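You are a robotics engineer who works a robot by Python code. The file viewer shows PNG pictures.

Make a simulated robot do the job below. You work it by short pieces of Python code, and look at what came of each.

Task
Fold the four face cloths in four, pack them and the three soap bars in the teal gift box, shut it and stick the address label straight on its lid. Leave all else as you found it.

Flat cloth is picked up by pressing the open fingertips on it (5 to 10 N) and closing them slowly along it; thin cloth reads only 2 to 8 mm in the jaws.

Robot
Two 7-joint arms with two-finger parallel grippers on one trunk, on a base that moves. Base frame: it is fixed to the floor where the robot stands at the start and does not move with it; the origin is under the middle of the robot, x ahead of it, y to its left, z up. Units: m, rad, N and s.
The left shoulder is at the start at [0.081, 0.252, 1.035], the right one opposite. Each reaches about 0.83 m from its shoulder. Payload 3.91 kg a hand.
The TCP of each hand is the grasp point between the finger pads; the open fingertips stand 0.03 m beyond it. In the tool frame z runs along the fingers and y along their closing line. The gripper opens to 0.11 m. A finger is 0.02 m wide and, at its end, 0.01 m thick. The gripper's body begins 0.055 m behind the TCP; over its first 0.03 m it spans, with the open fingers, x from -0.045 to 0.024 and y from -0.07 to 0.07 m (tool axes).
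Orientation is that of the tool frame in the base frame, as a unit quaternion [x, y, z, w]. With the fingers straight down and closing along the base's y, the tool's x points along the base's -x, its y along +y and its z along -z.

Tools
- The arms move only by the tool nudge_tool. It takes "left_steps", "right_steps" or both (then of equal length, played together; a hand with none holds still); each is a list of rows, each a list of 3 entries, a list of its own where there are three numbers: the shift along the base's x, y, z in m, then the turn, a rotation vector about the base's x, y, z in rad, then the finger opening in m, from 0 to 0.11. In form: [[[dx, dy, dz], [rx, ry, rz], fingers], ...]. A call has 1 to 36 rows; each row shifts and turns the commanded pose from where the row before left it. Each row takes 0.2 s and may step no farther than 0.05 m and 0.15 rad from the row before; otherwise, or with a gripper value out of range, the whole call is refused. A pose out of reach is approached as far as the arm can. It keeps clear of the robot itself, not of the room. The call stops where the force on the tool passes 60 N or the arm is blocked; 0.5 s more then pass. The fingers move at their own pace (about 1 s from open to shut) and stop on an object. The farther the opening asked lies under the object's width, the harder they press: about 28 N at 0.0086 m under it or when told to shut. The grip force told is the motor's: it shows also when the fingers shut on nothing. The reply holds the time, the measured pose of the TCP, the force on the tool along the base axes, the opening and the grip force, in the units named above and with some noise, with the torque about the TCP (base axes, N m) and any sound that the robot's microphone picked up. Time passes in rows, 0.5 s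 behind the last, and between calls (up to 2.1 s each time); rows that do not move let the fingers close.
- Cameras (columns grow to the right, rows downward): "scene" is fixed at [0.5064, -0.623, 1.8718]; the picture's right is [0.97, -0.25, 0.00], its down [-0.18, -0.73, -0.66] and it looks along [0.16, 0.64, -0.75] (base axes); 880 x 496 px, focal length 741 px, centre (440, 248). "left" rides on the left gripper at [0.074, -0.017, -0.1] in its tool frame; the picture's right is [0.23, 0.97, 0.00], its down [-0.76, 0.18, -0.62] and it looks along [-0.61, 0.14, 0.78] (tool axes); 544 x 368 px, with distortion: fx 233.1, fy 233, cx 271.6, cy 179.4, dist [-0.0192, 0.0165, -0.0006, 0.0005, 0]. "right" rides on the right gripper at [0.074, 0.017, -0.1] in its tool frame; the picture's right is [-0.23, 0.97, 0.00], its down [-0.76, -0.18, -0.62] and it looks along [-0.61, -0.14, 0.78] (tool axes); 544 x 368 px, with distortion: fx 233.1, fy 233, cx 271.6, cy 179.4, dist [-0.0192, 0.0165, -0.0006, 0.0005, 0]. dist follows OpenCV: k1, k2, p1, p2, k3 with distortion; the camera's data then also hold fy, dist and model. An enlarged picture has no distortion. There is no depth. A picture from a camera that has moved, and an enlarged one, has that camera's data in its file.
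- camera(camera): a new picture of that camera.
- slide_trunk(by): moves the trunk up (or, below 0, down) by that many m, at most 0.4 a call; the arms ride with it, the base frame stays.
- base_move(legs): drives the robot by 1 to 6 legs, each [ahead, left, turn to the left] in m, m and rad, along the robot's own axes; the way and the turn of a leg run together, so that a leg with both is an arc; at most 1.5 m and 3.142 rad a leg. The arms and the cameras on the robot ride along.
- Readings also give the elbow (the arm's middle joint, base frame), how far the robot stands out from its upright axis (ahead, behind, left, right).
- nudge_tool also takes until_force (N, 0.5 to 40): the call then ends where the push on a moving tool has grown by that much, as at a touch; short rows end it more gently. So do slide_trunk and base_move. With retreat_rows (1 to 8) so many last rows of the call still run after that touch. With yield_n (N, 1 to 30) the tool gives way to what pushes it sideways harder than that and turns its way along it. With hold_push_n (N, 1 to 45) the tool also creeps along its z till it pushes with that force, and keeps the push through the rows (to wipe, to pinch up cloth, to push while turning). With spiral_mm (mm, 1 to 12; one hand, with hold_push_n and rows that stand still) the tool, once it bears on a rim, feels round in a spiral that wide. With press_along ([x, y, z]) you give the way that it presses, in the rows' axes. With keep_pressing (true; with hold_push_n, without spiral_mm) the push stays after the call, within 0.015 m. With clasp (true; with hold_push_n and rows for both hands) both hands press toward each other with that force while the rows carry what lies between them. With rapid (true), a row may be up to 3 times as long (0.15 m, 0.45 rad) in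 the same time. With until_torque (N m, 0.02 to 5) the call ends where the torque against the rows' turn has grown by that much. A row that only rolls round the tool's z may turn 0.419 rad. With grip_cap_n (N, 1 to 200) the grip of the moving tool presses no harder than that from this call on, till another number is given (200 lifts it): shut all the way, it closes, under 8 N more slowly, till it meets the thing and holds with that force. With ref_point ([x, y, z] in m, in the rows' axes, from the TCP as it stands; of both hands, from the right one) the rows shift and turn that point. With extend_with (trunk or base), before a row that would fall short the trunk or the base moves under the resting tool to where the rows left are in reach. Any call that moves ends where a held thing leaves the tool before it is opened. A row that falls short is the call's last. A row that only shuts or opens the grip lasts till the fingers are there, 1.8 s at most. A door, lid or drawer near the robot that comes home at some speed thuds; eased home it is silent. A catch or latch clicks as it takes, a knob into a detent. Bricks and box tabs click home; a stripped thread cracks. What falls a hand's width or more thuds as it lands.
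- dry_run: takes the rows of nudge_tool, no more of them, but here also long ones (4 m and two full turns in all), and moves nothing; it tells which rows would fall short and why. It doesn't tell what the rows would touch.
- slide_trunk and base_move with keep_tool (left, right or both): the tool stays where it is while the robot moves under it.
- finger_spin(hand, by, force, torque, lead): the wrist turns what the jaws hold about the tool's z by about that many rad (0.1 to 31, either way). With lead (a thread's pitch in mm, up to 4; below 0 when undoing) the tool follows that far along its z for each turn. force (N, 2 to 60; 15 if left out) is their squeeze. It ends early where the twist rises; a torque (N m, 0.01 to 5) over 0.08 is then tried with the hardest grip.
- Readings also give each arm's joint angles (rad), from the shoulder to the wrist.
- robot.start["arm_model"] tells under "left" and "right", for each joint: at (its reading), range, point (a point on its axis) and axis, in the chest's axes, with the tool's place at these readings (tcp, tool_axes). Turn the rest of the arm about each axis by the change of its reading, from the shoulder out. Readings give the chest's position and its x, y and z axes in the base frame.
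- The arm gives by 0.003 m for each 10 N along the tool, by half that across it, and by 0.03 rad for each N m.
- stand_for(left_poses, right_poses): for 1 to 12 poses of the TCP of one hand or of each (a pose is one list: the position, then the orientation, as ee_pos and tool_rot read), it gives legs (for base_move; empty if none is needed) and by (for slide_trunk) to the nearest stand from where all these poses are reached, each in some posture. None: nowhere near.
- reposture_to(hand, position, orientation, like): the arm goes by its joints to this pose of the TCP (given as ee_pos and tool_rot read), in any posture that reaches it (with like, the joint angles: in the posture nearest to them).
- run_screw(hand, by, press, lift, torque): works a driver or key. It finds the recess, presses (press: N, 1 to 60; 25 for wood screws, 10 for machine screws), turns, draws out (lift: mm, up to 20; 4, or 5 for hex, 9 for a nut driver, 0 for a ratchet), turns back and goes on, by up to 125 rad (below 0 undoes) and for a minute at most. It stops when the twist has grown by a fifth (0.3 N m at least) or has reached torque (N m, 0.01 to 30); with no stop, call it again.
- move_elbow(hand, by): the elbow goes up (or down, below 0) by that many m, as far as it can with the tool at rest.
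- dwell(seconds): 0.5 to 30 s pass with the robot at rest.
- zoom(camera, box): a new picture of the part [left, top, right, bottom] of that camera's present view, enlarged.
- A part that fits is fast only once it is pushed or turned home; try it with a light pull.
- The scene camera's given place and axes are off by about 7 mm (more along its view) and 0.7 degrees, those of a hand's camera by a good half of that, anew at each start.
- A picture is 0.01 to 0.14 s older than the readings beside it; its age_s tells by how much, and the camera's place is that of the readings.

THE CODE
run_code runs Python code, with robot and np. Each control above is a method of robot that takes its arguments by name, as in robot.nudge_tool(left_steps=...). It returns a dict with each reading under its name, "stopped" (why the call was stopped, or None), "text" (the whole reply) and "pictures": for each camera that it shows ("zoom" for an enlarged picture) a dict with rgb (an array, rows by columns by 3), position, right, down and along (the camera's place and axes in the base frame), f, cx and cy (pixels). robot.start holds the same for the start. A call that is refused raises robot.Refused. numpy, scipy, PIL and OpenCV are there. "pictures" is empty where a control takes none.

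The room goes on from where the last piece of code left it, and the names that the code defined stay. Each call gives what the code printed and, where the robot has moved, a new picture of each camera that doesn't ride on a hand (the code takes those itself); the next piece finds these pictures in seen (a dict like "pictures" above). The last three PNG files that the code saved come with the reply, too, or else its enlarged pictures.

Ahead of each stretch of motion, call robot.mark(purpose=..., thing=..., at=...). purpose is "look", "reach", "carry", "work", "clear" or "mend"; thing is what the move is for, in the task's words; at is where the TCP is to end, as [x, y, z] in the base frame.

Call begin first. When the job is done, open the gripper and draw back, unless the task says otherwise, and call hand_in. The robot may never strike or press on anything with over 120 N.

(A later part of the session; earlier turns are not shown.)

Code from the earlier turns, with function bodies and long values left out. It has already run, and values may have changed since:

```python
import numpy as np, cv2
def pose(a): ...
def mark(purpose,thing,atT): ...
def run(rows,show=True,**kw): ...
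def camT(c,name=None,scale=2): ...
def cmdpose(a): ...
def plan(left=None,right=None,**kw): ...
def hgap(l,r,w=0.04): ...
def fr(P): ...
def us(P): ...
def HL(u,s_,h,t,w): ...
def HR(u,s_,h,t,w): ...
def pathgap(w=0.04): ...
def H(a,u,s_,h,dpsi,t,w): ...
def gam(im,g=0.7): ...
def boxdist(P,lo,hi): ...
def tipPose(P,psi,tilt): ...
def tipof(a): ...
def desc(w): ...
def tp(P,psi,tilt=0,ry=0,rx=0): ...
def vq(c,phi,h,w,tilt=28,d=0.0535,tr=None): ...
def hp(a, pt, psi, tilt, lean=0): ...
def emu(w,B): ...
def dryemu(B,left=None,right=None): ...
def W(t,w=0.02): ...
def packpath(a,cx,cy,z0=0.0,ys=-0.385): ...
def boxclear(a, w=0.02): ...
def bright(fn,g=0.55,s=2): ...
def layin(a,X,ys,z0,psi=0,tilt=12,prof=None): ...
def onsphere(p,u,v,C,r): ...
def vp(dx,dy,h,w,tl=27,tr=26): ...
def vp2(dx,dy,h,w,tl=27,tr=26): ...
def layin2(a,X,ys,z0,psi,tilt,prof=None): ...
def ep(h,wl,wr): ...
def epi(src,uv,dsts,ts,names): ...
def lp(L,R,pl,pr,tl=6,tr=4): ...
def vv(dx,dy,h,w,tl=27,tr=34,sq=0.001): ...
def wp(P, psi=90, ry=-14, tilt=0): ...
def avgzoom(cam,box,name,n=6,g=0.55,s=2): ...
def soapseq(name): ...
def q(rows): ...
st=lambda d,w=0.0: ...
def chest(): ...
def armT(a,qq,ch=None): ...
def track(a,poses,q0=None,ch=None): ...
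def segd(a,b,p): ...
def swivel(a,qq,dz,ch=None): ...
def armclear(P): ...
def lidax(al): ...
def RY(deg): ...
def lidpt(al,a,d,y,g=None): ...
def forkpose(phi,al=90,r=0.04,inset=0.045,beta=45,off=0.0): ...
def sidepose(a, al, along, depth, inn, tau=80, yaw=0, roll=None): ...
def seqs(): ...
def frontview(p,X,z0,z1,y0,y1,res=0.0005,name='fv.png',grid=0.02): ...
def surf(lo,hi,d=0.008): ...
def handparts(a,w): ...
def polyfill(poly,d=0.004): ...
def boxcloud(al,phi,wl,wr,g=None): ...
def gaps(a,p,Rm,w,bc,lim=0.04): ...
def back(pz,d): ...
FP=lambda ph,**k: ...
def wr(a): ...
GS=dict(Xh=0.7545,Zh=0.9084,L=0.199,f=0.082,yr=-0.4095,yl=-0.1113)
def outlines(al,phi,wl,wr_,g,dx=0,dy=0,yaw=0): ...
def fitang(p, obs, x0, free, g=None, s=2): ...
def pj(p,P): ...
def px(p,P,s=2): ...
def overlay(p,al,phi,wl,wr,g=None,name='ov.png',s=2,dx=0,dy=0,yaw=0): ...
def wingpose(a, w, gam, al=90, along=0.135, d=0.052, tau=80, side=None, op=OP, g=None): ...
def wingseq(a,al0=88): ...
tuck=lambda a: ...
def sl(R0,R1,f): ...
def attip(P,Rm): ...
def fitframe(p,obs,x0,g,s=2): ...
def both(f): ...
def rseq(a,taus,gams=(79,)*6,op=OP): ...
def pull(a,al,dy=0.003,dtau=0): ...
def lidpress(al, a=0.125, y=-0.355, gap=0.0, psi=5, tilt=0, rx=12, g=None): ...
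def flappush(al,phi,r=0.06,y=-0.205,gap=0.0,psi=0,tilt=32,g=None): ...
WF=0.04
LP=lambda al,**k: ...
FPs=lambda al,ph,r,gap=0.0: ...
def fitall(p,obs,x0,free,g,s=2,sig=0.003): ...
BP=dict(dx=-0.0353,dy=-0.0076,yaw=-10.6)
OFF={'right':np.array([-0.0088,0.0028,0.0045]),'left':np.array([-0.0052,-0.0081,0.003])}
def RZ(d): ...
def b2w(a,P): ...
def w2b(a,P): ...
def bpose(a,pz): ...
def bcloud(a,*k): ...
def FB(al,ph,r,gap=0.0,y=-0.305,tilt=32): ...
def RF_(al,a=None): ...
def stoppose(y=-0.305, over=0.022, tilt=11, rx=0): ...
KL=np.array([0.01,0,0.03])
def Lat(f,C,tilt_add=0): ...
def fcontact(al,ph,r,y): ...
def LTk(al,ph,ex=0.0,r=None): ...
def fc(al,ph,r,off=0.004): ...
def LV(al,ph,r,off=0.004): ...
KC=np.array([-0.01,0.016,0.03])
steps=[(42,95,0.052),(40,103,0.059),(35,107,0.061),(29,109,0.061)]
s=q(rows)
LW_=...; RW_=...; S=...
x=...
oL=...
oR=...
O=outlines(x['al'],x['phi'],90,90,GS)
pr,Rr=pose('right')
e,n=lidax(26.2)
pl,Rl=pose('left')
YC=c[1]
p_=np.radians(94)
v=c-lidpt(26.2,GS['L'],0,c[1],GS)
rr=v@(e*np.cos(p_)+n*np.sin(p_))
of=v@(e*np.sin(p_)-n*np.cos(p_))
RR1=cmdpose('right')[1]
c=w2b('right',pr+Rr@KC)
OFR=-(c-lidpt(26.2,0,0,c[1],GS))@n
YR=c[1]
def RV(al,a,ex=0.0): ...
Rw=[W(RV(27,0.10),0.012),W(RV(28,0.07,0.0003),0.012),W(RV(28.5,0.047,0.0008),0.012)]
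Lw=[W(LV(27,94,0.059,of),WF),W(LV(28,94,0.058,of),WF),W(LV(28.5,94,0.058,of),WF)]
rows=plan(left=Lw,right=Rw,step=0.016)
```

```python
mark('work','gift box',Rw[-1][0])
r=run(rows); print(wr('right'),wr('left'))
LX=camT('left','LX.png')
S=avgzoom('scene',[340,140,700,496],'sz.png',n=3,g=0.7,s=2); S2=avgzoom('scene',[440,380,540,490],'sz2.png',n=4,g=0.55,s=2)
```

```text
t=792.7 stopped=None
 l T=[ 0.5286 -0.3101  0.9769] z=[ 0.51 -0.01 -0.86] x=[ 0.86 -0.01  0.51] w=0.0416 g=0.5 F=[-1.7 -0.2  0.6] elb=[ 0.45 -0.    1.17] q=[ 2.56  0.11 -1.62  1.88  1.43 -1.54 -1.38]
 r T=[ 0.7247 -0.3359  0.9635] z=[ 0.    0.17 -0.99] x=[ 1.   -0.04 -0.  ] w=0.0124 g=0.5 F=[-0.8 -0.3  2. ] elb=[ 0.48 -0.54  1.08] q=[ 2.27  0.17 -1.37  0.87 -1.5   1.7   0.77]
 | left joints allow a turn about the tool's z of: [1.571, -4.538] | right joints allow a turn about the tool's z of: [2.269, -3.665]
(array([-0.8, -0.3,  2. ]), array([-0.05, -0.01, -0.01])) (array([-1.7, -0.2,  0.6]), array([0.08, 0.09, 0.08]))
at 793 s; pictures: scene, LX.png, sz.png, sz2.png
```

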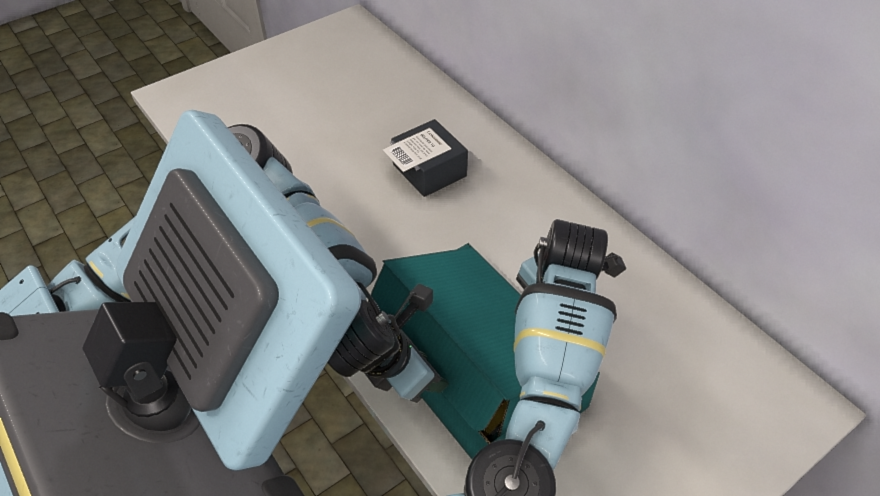

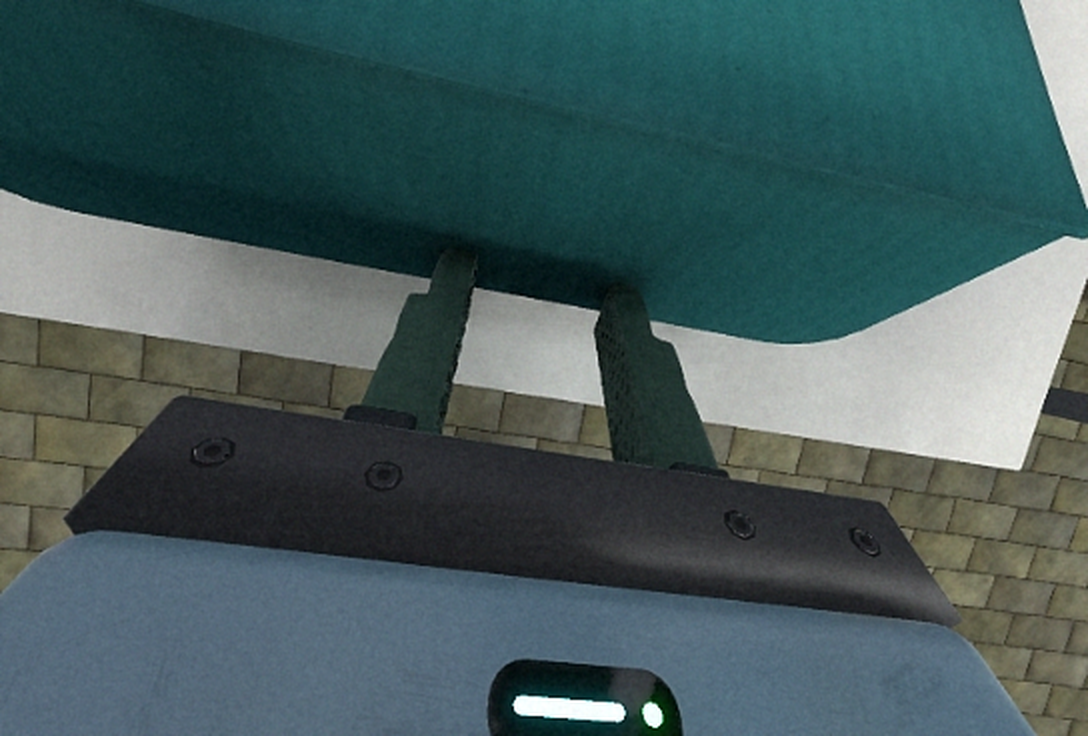

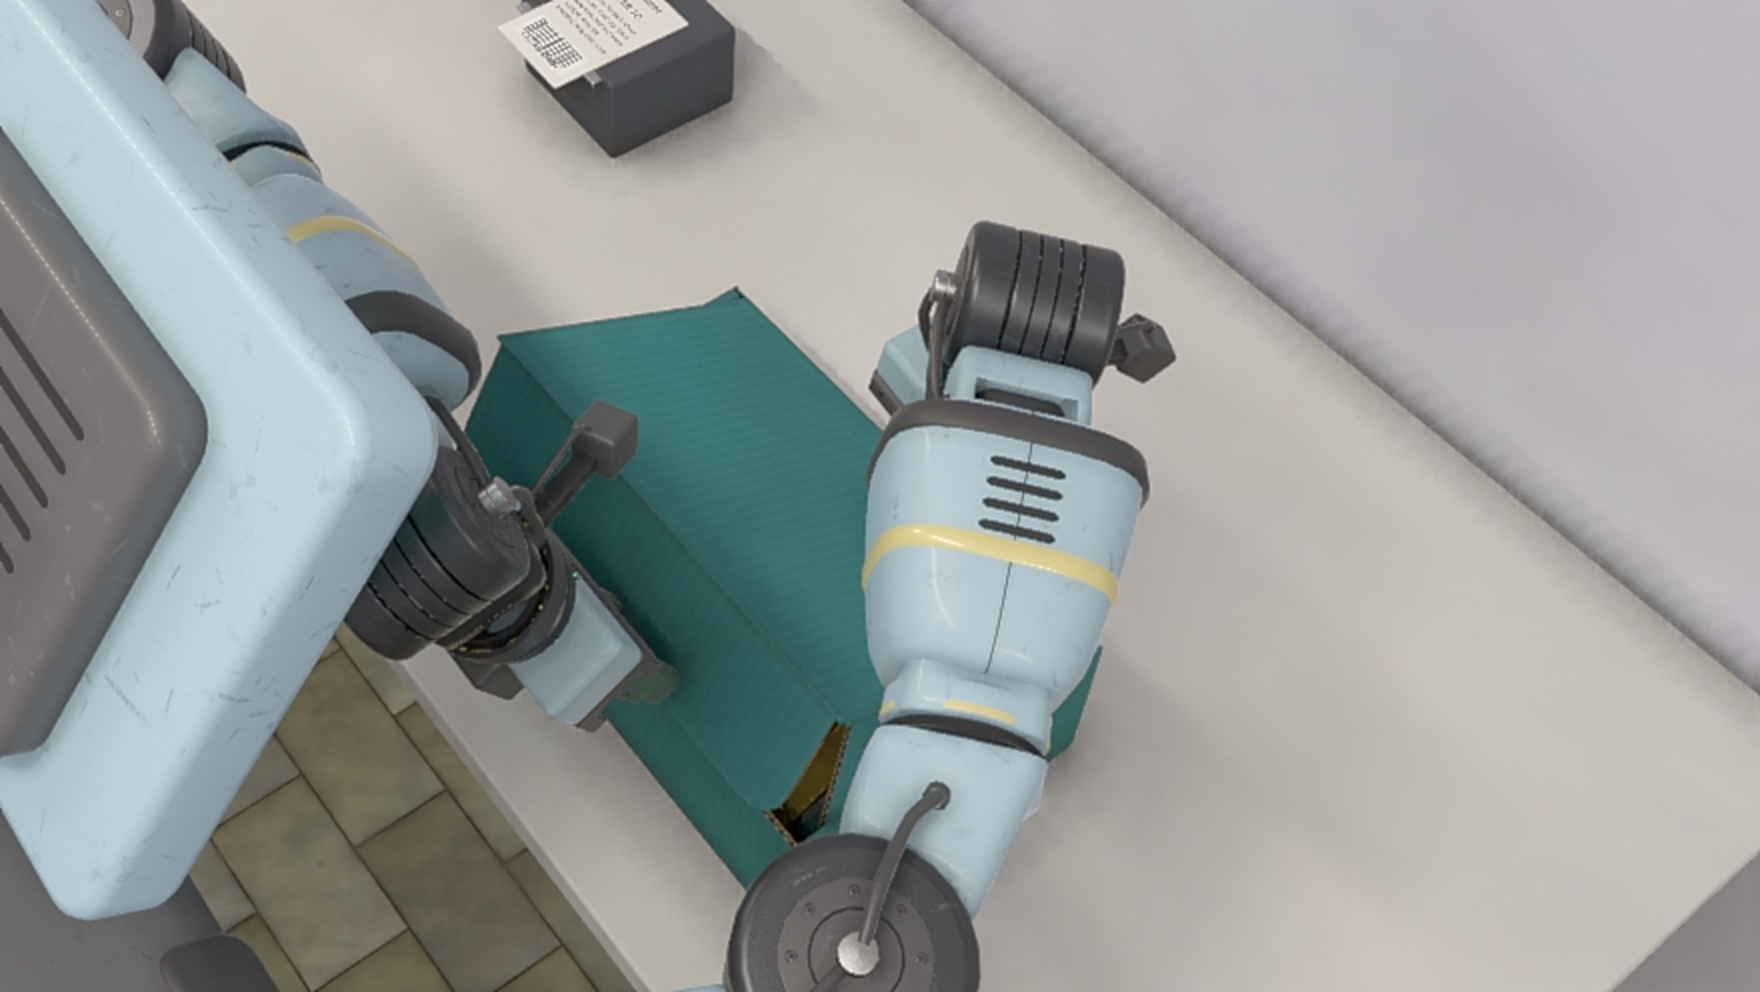

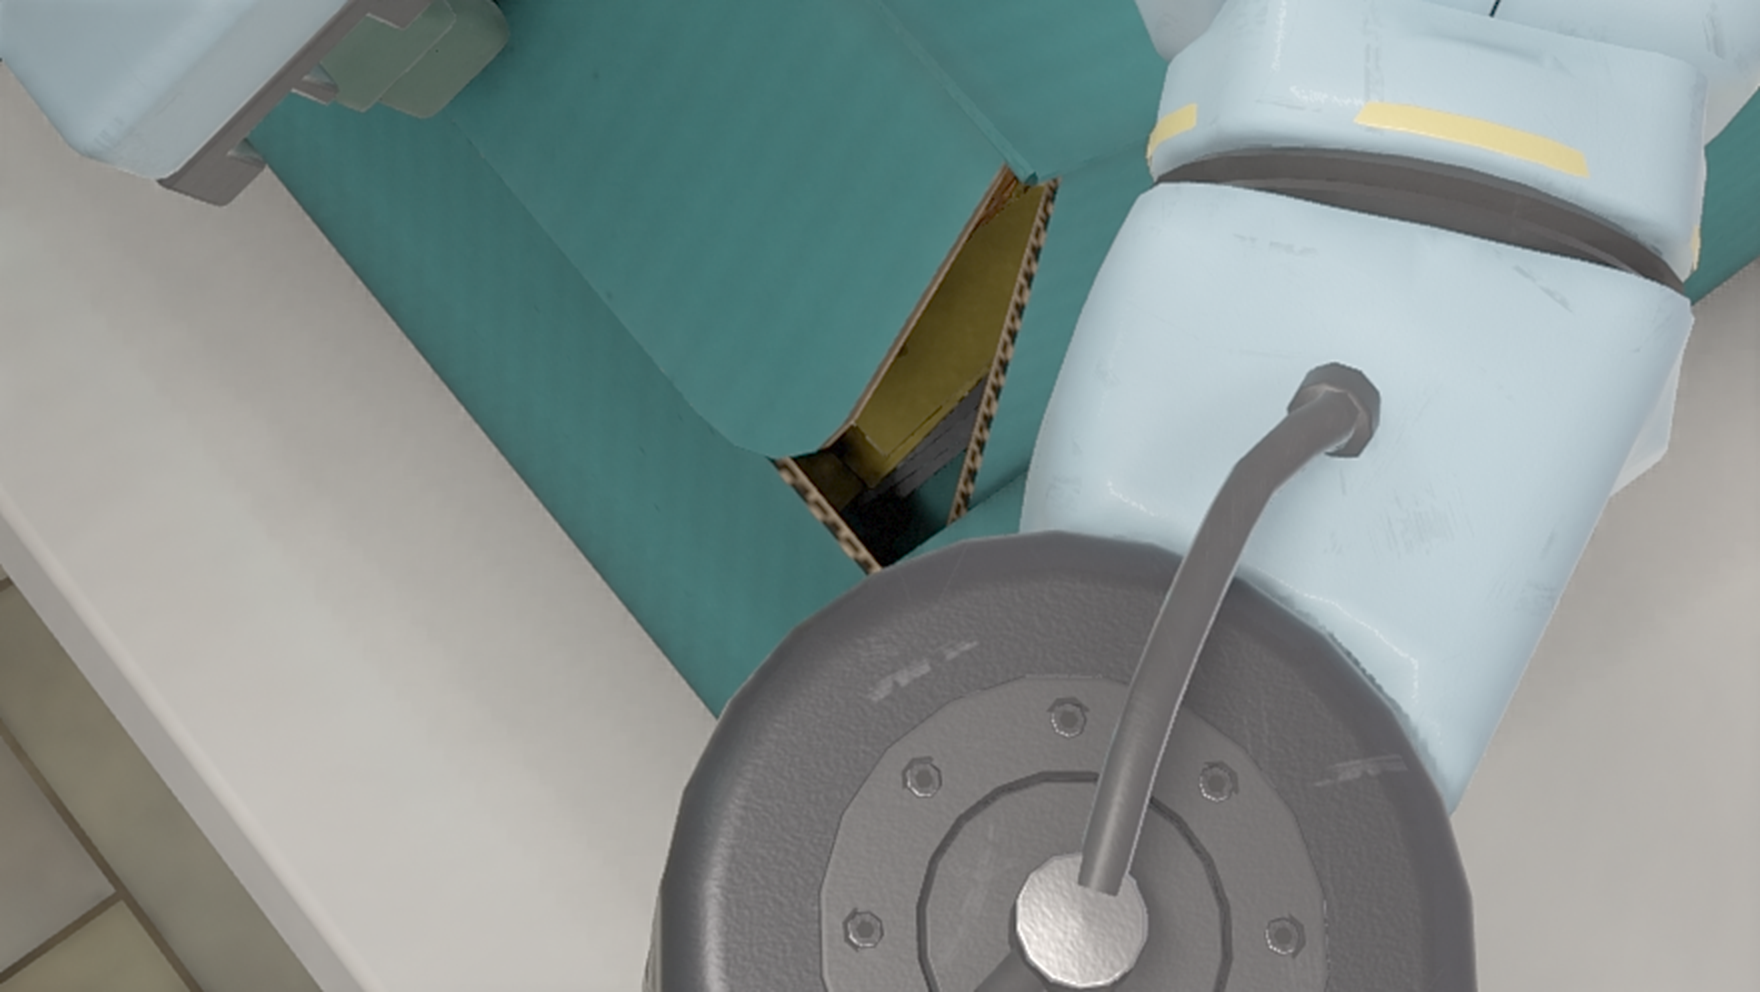

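```python
rows={'right_steps':[st((0,0,-0.001),0.012),st((0,0,-0.0007),0.012)]+[st((0,0,0),0.012)]*4,
      'left_steps':[st((0.001,0,0),WF)]+[st((0.004,0,-0.0009),WF)]*4+[st((0.002,0,-0.0004),WF)]}
r=run(rows); print(wr('right'),wr('left'))
LY=camT('left','LY.png')
S=avgzoom('scene',[340,140,700,496],'sz.png',n=3,g=0.7,s=2); S2=avgzoom('scene',[440,380,540,490],'sz2.png',n=4,g=0.55,s=2)
```

```text
t=794.4 stopped=None
 l T=[ 0.5467 -0.3099  0.9734] z=[ 0.5  -0.01 -0.86] x=[ 0.86 -0.01  0.5 ] w=0.0416 g=0.1 F=[-3.8 -0.6  0.7] elb=[ 0.46 -0.    1.16] q=[ 2.54  0.12 -1.63  1.83  1.41 -1.52 -1.42]
 r T=[ 0.7245 -0.336   0.9633] z=[ 0.01  0.17 -0.99] x=[ 1.   -0.04  0.  ] w=0.0124 g=0.0 F=[0.7 0.1 4.8] elb=[ 0.48 -0.54  1.08] q=[ 2.27  0.17 -1.37  0.88 -1.5   1.69  0.78]
 | left joints allow a turn about the tool's z of: [1.571, -4.538] | right joints allow a turn about the tool's z of: [2.269, -3.665]
(array([0.7, 0.1, 4.8]), array([-0.03, -0.02,  0.  ])) (array([-3.8, -0.6,  0.7]), array([0.07, 0.11, 0.12]))
at 794 s; pictures: scene, LY.png, sz.png, sz2.png
```

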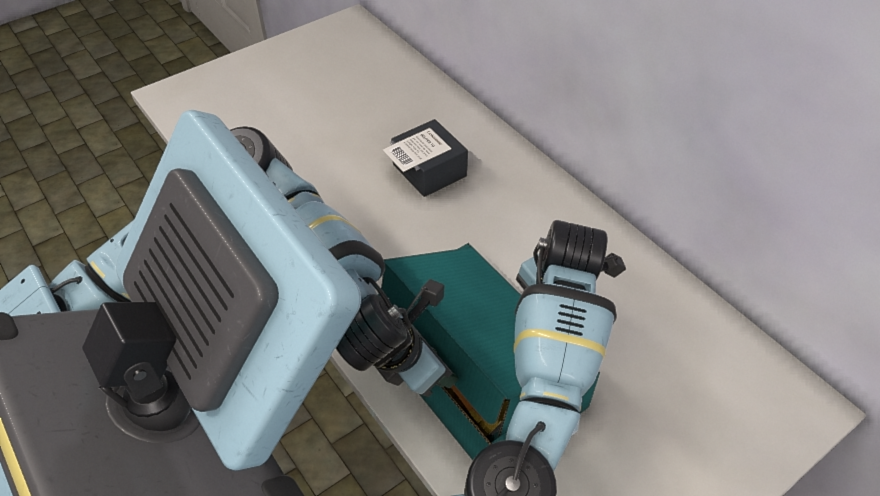

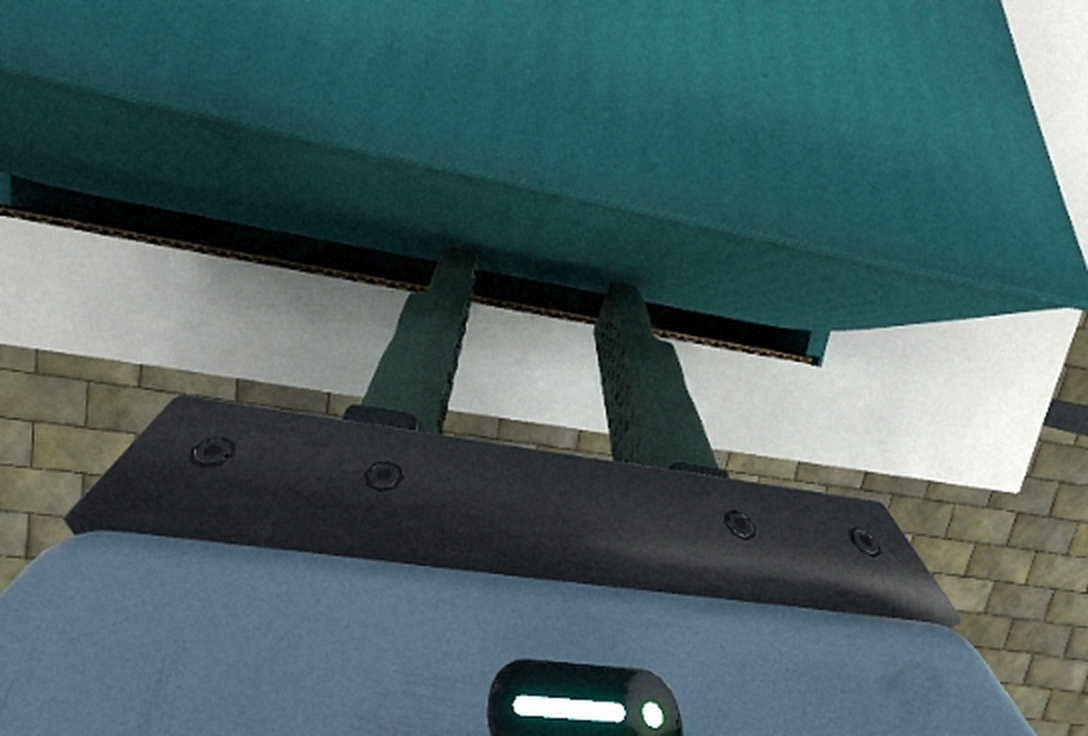

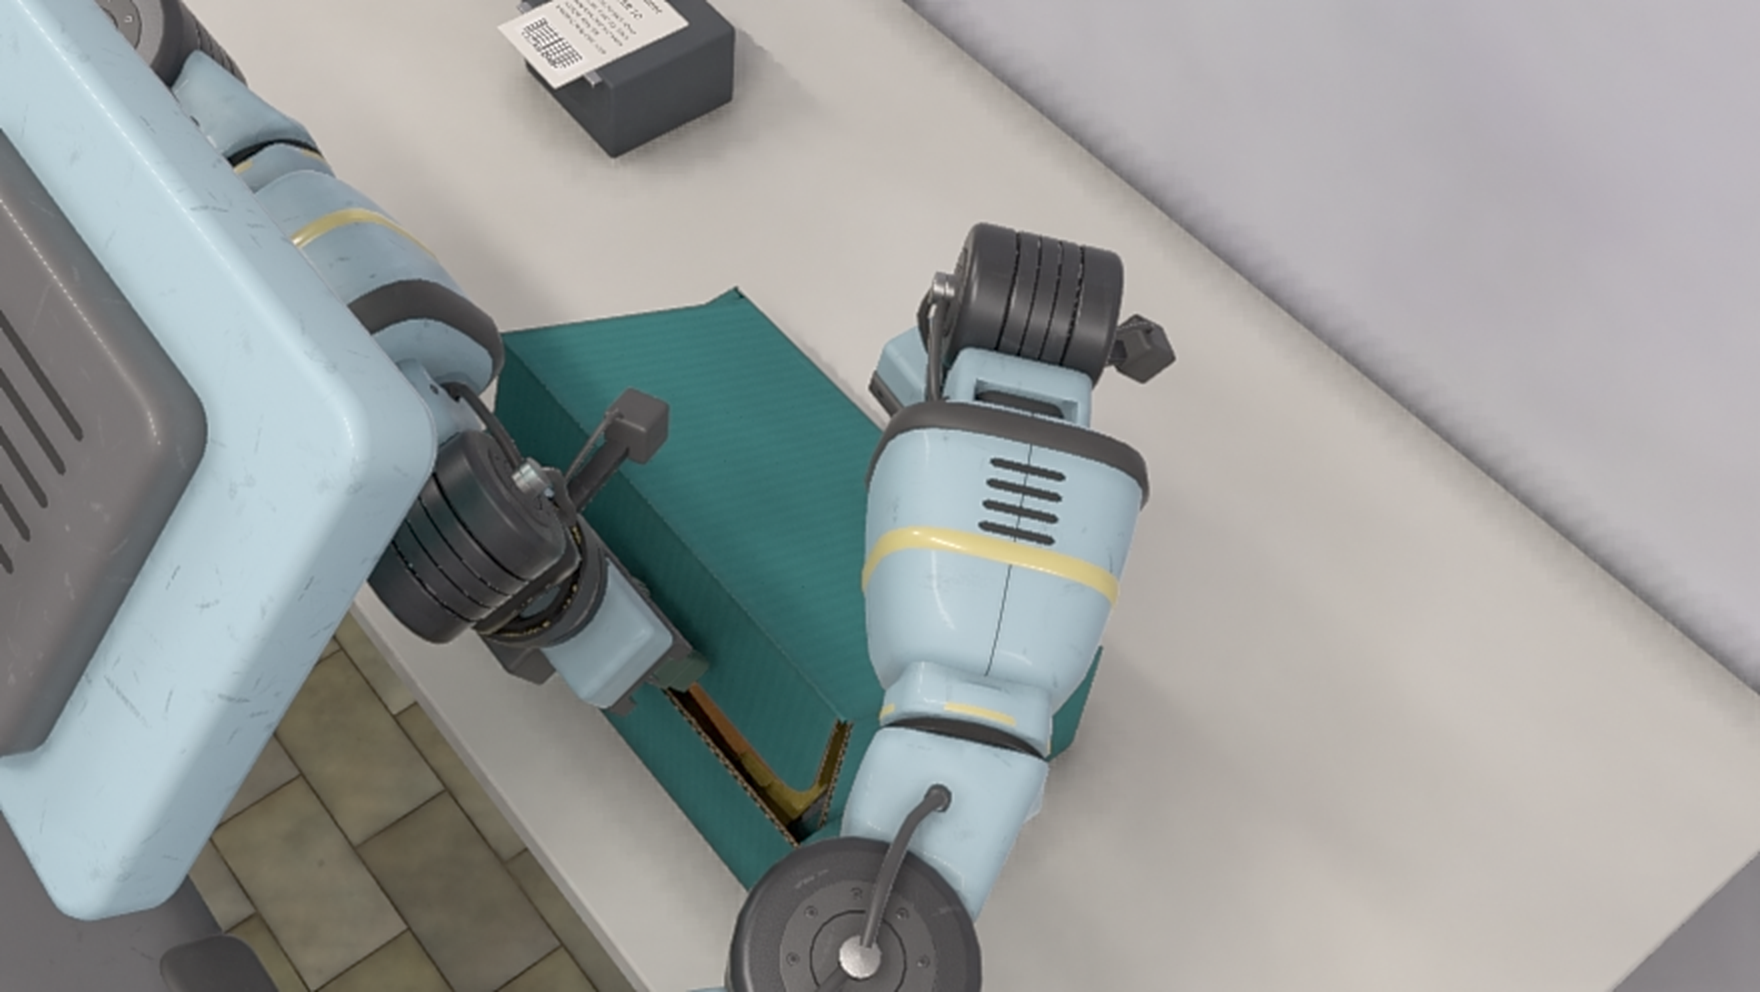

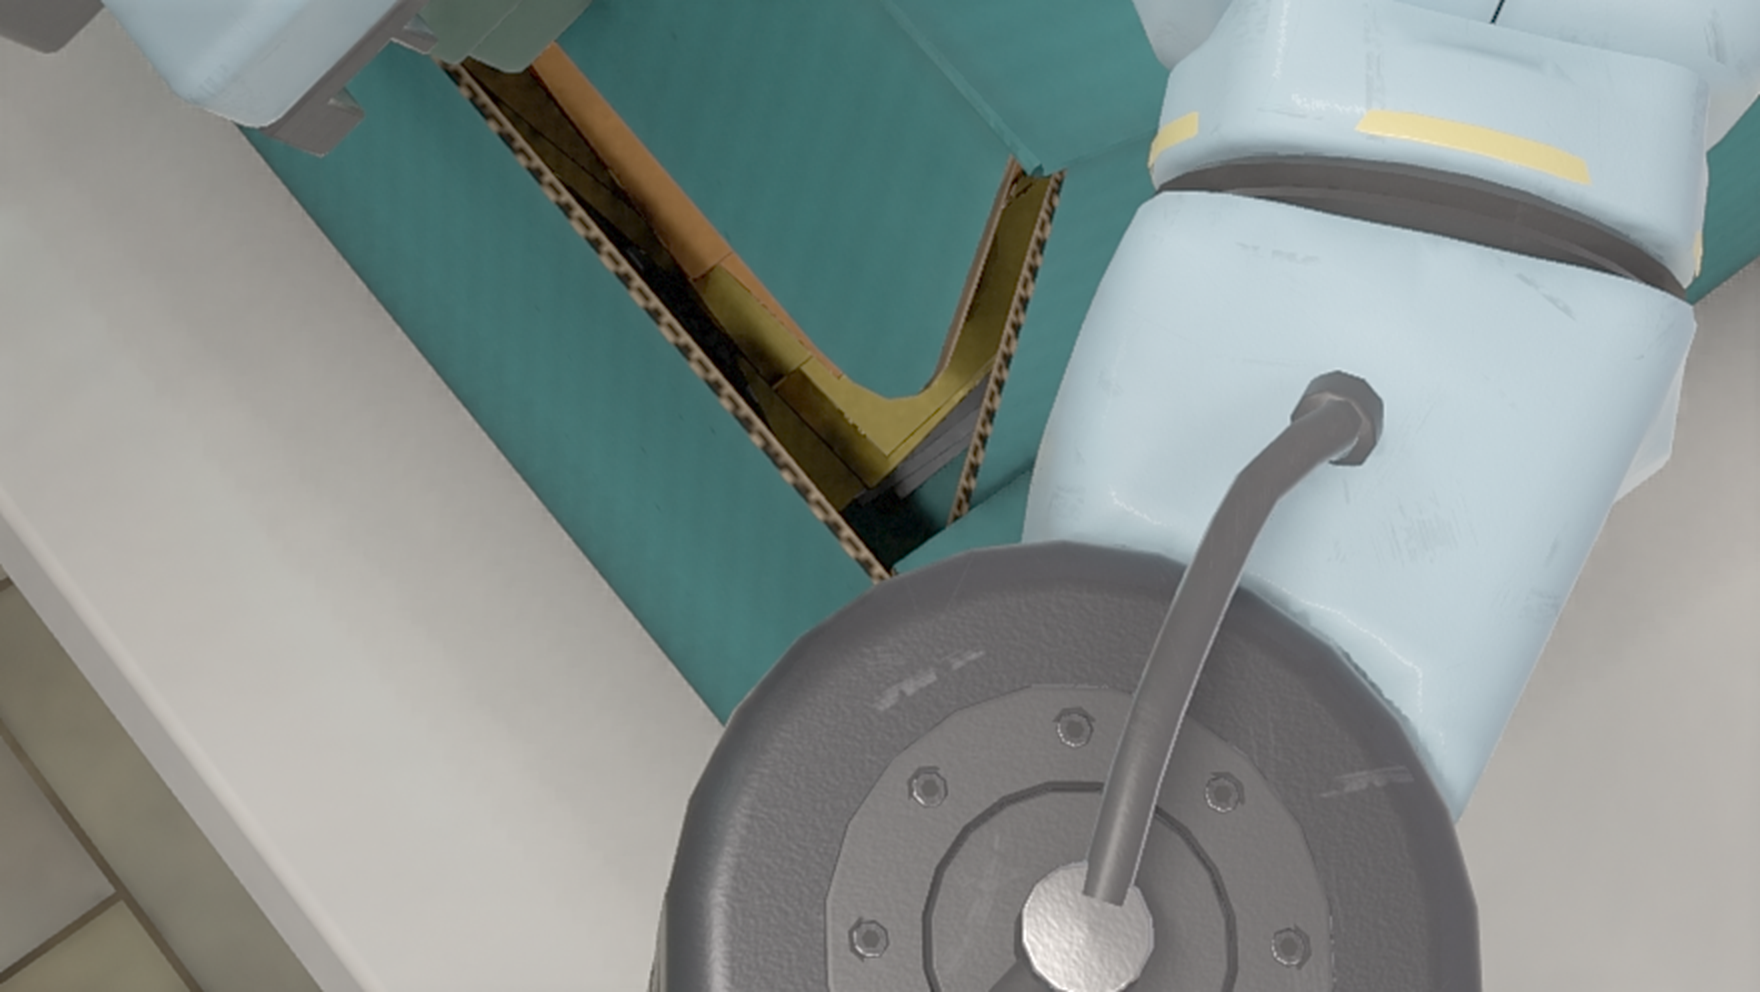

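```python
BP.update(dx=0.008)
oL=fitall(LY,[('rim',2,(821,366)),('rim',(1,2),(3,212)),('lid',(1,2),(3,70)),('lid',(1,2),(750,242)),('lid',(0,1),(1002,3)),('lid',(0,1),(1087,275)),('flap',(2,3),(30,178)),('flap',(2,3),(750,322)),('flap',(0,1),(1070,309))],dict(BP,al=28,phi=110,wl=90,wr=90),['al','phi','yaw'],GS); print('L',oL)
OFF['left']=oL[0]; AL,PH=oL[1]['al'],oL[1]['phi']
pl,Rl=cmdpose('left'); RL1=Rl; c=w2b('left',pl+Rl@KL); YC=c[1]; p_=np.radians(PH); e,n=lidax(AL); v=c-lidpt(AL,GS['L'],0,c[1],GS); rr=v@(e*np.cos(p_)+n*np.sin(p_)); of=v@(e*np.sin(p_)-n*np.cos(p_)); print('left r',rr,'off',of)
pr,Rr=cmdpose('right'); c=w2b('right',pr+Rr@KC); v=c-lidpt(AL,0,0,c[1],GS); aa=v@e; OFR=-v@n; YR=c[1]; RR1=Rr; print('right',aa,OFR)
Rw=[W(RV(al,aa,ex),0.012) for al,ex in((AL-3,0.0015),(21,0.002),(16,0.002))]
Lw=[W(LV(al,ph,r_,of),WF) for al,ph,r_ in((AL-3,PH-0.5,rr-0.003),(21,107,0.046),(16,103,0.034))]
for l_ in Lw: print(l_[0]-pl,(l_[0]+l_[1]@[-0.01,0,0.03])[2]-OFF['left'][2]-0.9084)
rows=plan(left=Lw,right=Rw,step=0.004); print(len(rows['left_steps']),q(rows),Rw[-1][0]-pr)
r=run(rows); print(wr('right'),wr('left'))
LZ=camT('left','LZ.png')
S=avgzoom('scene',[340,140,700,496],'sz.png',n=3,g=0.7,s=2); S2=avgzoom('scene',[440,380,540,490],'sz2.png',n=4,g=0.55,s=2)
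```

```text
res [ 1.6  2.  -2.1 -1.1 -2.2 -0.3 -3.4  0.6 -0.5  0.6 -1.3 -0.8  3.6]
L (array([-0.004 , -0.0025,  0.0108]), {'al': np.float64(26.2), 'phi': np.float64(107.7), 'yaw': np.float64(0.1)})
left r 0.05579162791538339 off 0.00041154213829889283
right 0.0480059322784642 -0.0016446169899983925
[-0.0016 -0.     -0.0068] 0.015841974864523323
[-0.0022 -0.     -0.0073] 0.015362930218549176
[-0.0063 -0.     -0.0118] 0.010826914919890962
5 every row is in reach [-0.0034 -0.     -0.01  ]
t=795.8 stopped=None
 l T=[ 0.5403 -0.3108  0.9617] z=[ 0.51 -0.01 -0.86] x=[ 0.86 -0.01  0.51] w=0.0416 g=0.0 F=[-4.1 -0.9  0.7] elb=[ 0.46 -0.    1.16] q=[ 2.53  0.11 -1.65  1.86  1.39 -1.52 -1.39]
 r T=[ 0.7213 -0.3359  0.9564] z=[ 0.01  0.17 -0.99] x=[ 1.   -0.04 -0.  ] w=0.0124 g=0.0 F=[-0.4 -0.5 10.1] elb=[ 0.48 -0.55  1.07] q=[ 2.25  0.19 -1.37  0.92 -1.51  1.68  0.79]
 | left joints allow a turn about the tool's z of: [1.571, -4.538] | right joints allow a turn about the tool's z of: [2.094, -3.665]
(array([-0.4, -0.5, 10.1]), array([-0.07,  0.05, -0.01])) (array([-4.1, -0.9,  0.7]), array([0.11, 0.14, 0.15]))
at 796 s; pictures: scene, LZ.png, sz.png, sz2.png
```

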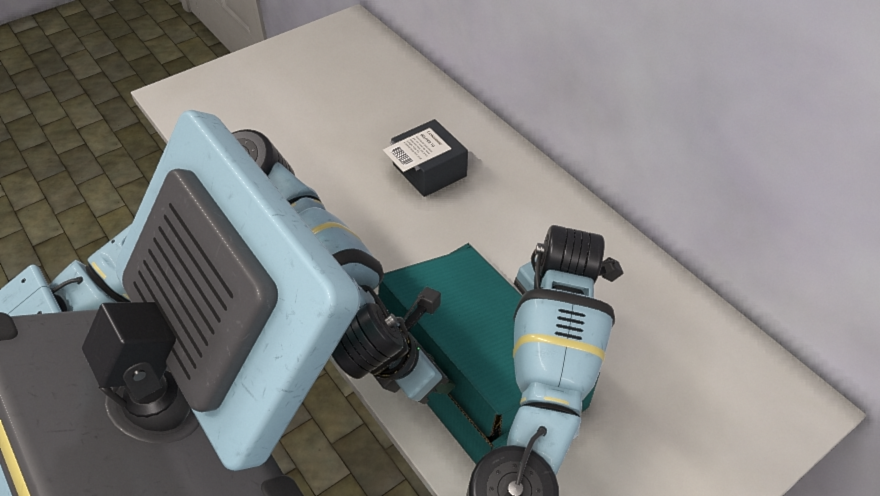

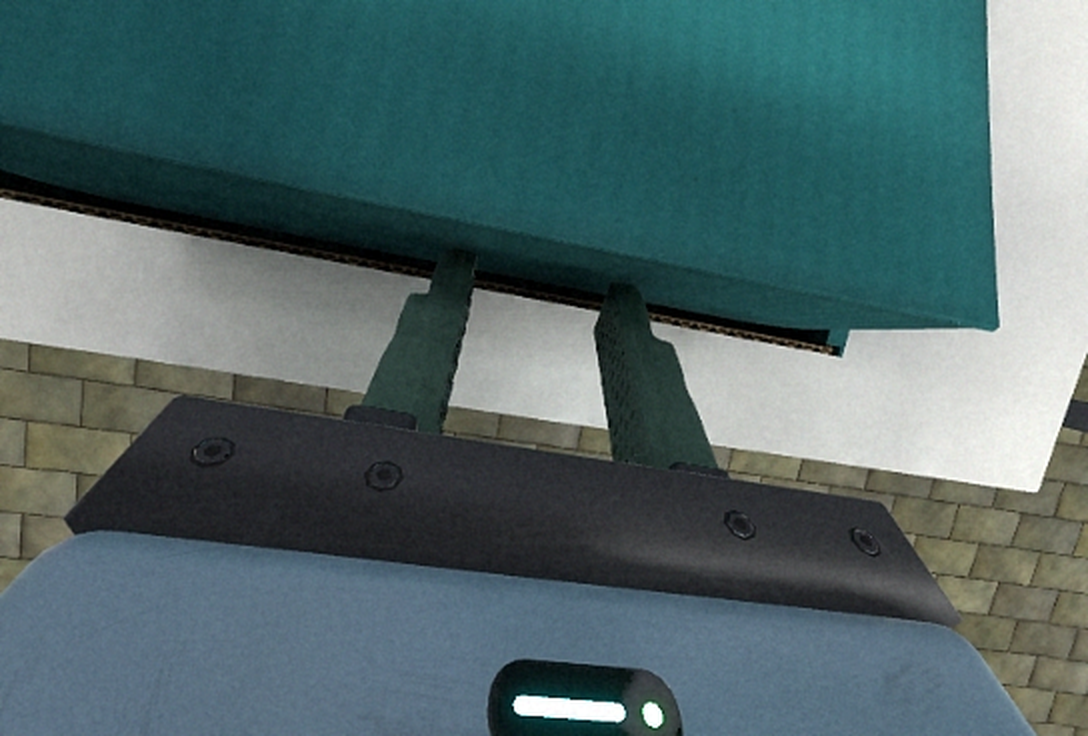

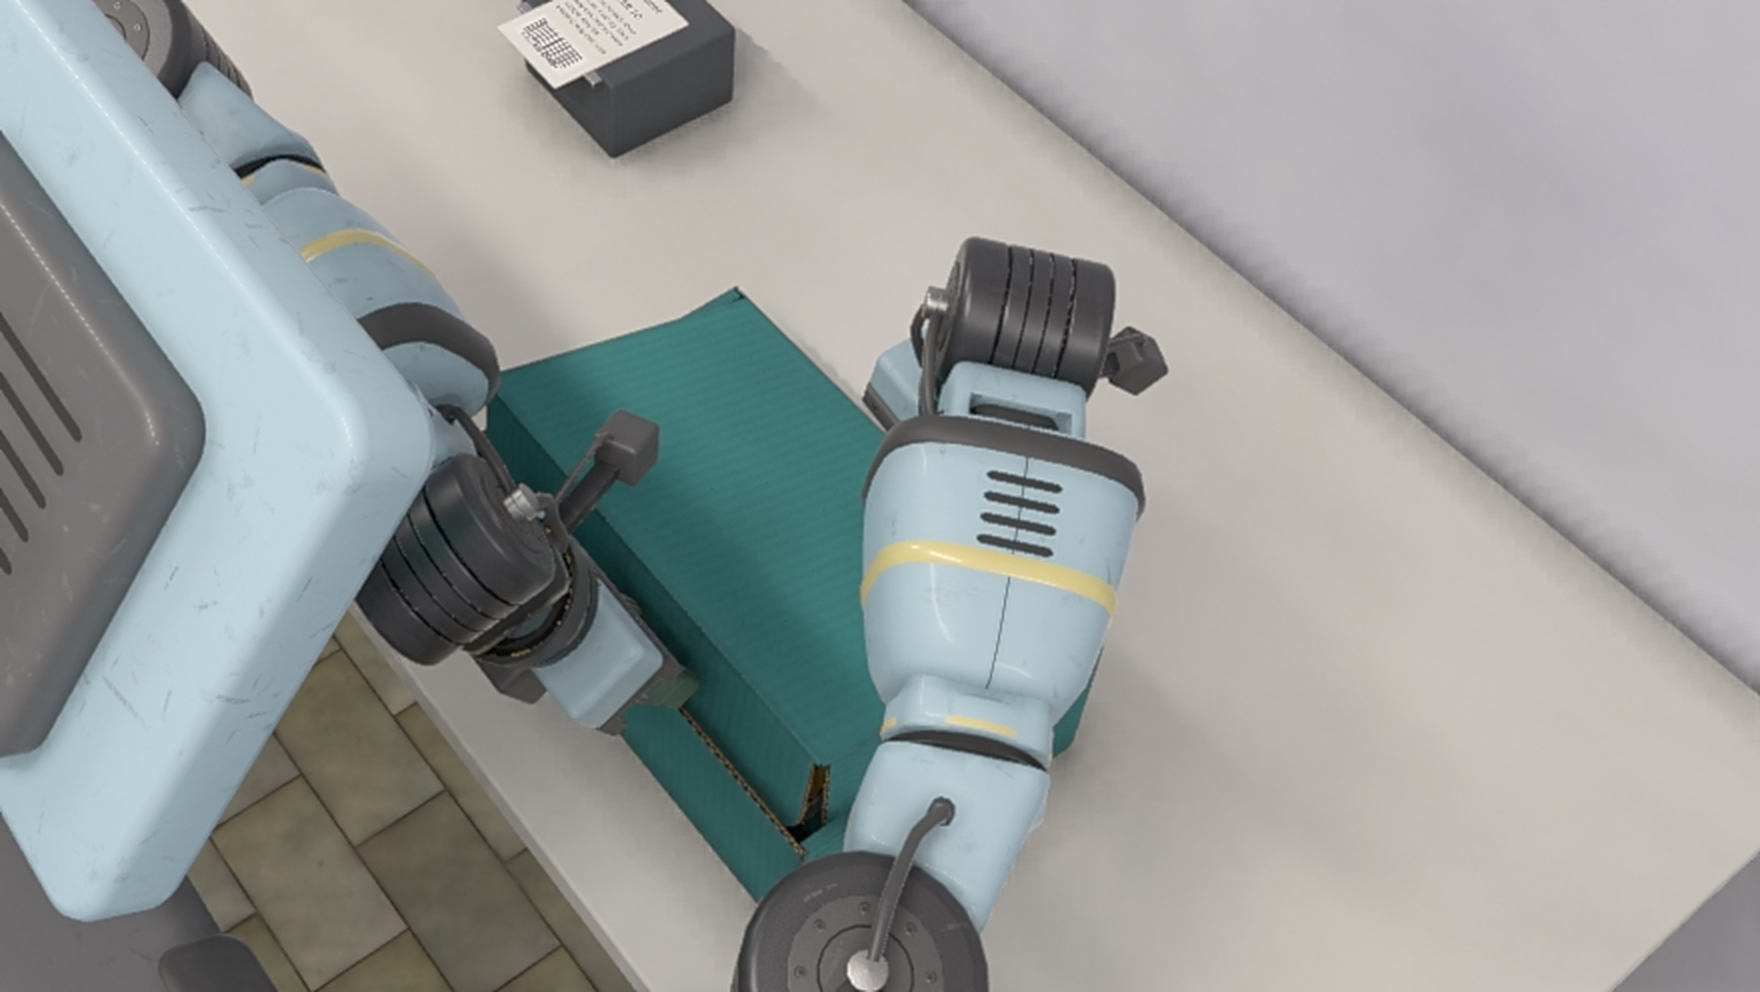

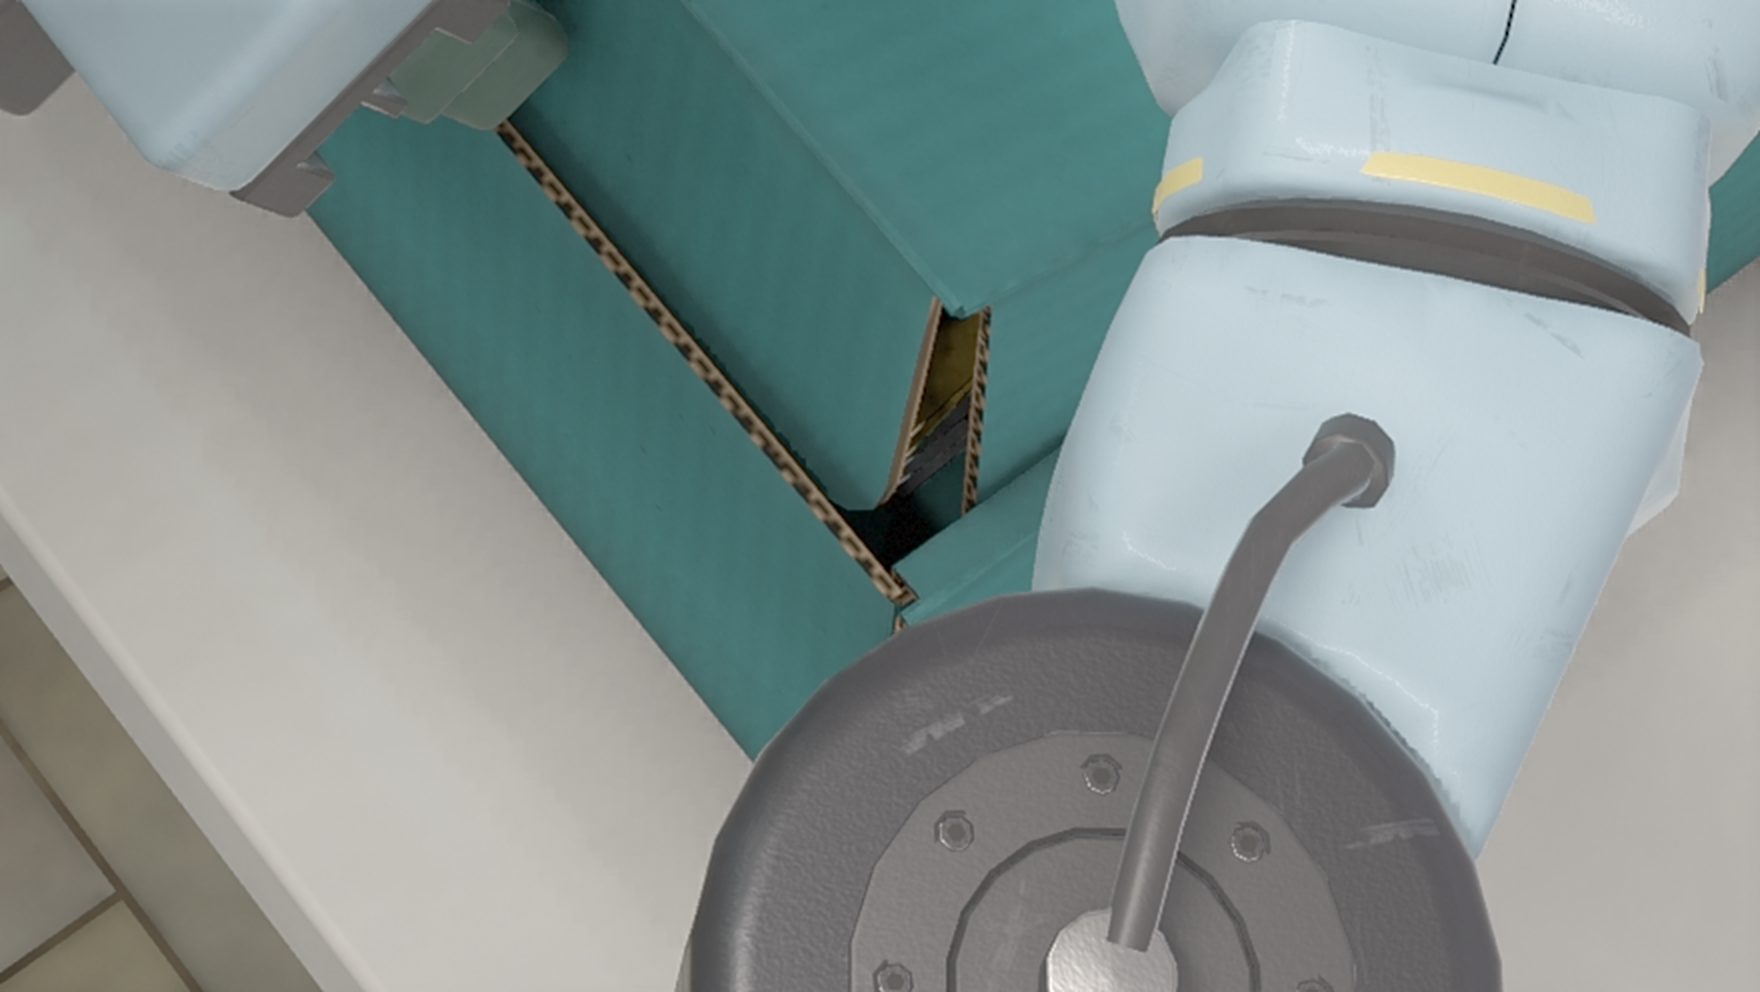

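```python
OFF['left']=np.array([-0.005,-0.008,0.004])
t0=tipof('left')
Lw=[W(tp(t0+[-0.001,0,0.0005],0,30),WF),W(tp(t0+[-0.016,0.005,0.012],0,29),WF),W(tp((0.548,-0.296,0.982),0,24),WF),W(tp((0.575,-0.288,0.987),0,20),WF),W(tp((0.594,-0.285,0.978),0,18),WF)]
rowsL=plan(left=Lw,step=0.022); print(len(rowsL['left_steps']),q(rowsL))
bc=bcloud('left',15.5,100,90,90)
print([gaps('left',p,Rm,WF,bc,0.015) for p,Rm in zip(*plan.tr['left'])], hgap(Lw[-1],pose('right')))
nL=len(rowsL['left_steps'])
rows={'left_steps':[st((0,0,0),WF)]*2+rowsL['left_steps'],'right_steps':[st((-0.0005,0,-0.0025),0.012)]*2+[st((0,0,0),0.012)]*nL}
s=q(rows); print(s)
if 'every row' in s:
    mark('work','gift box',(0.585,-0.285,0.942))
    r=run(rows); print(wr('right'),wr('left'))
    LA2=camT('left','LA2.png')
    S=avgzoom('scene',[340,140,700,496],'sz.png',n=3,g=0.7,s=2)
```

```text
7 every row is in reach
[{'f+:lid': 0.014, 'f-:lid': 0.013, 'f+:flap': 0.002, 'f-:flap': 0.001}, {'f+:flap': 0.004, 'f-:flap': 0.004}, {}, {}, {}, {}, {}, {'f+:lid': 0.014, 'f-:lid': 0.014}] 0.04440452179565488
every row is in reach
t=798.0 stopped=None
 l T=[ 0.5848 -0.2838  1.0063] z=[ 0.31 -0.   -0.95] x=[ 0.95 -0.    0.31] w=0.0416 g=0.0 F=[-0.1 -0.4  0.1] elb=[0.46 0.02 1.15] q=[ 2.52  0.17 -1.55  1.6   1.61 -1.59 -1.71]
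 r T=[ 0.7196 -0.3359  0.9495] z=[ 0.01  0.17 -0.99] x=[ 1.   -0.04 -0.  ] w=0.0124 g=0.0 F=[-1.  -0.3  9.3] elb=[ 0.48 -0.55  1.07] q=[ 2.24  0.2  -1.37  0.94 -1.51  1.67  0.8 ]
 | left joints allow a turn about the tool's z of: [1.222, -4.712] | right joints allow a turn about the tool's z of: [2.094, -3.665]
(array([-1. , -0.3,  9.3]), array([-0.1 ,  0.02, -0.01])) (array([-0.1, -0.4,  0.1]), array([0.04, 0.03, 0.01]))
at 798 s; pictures: scene, LA2.png, sz.png
```

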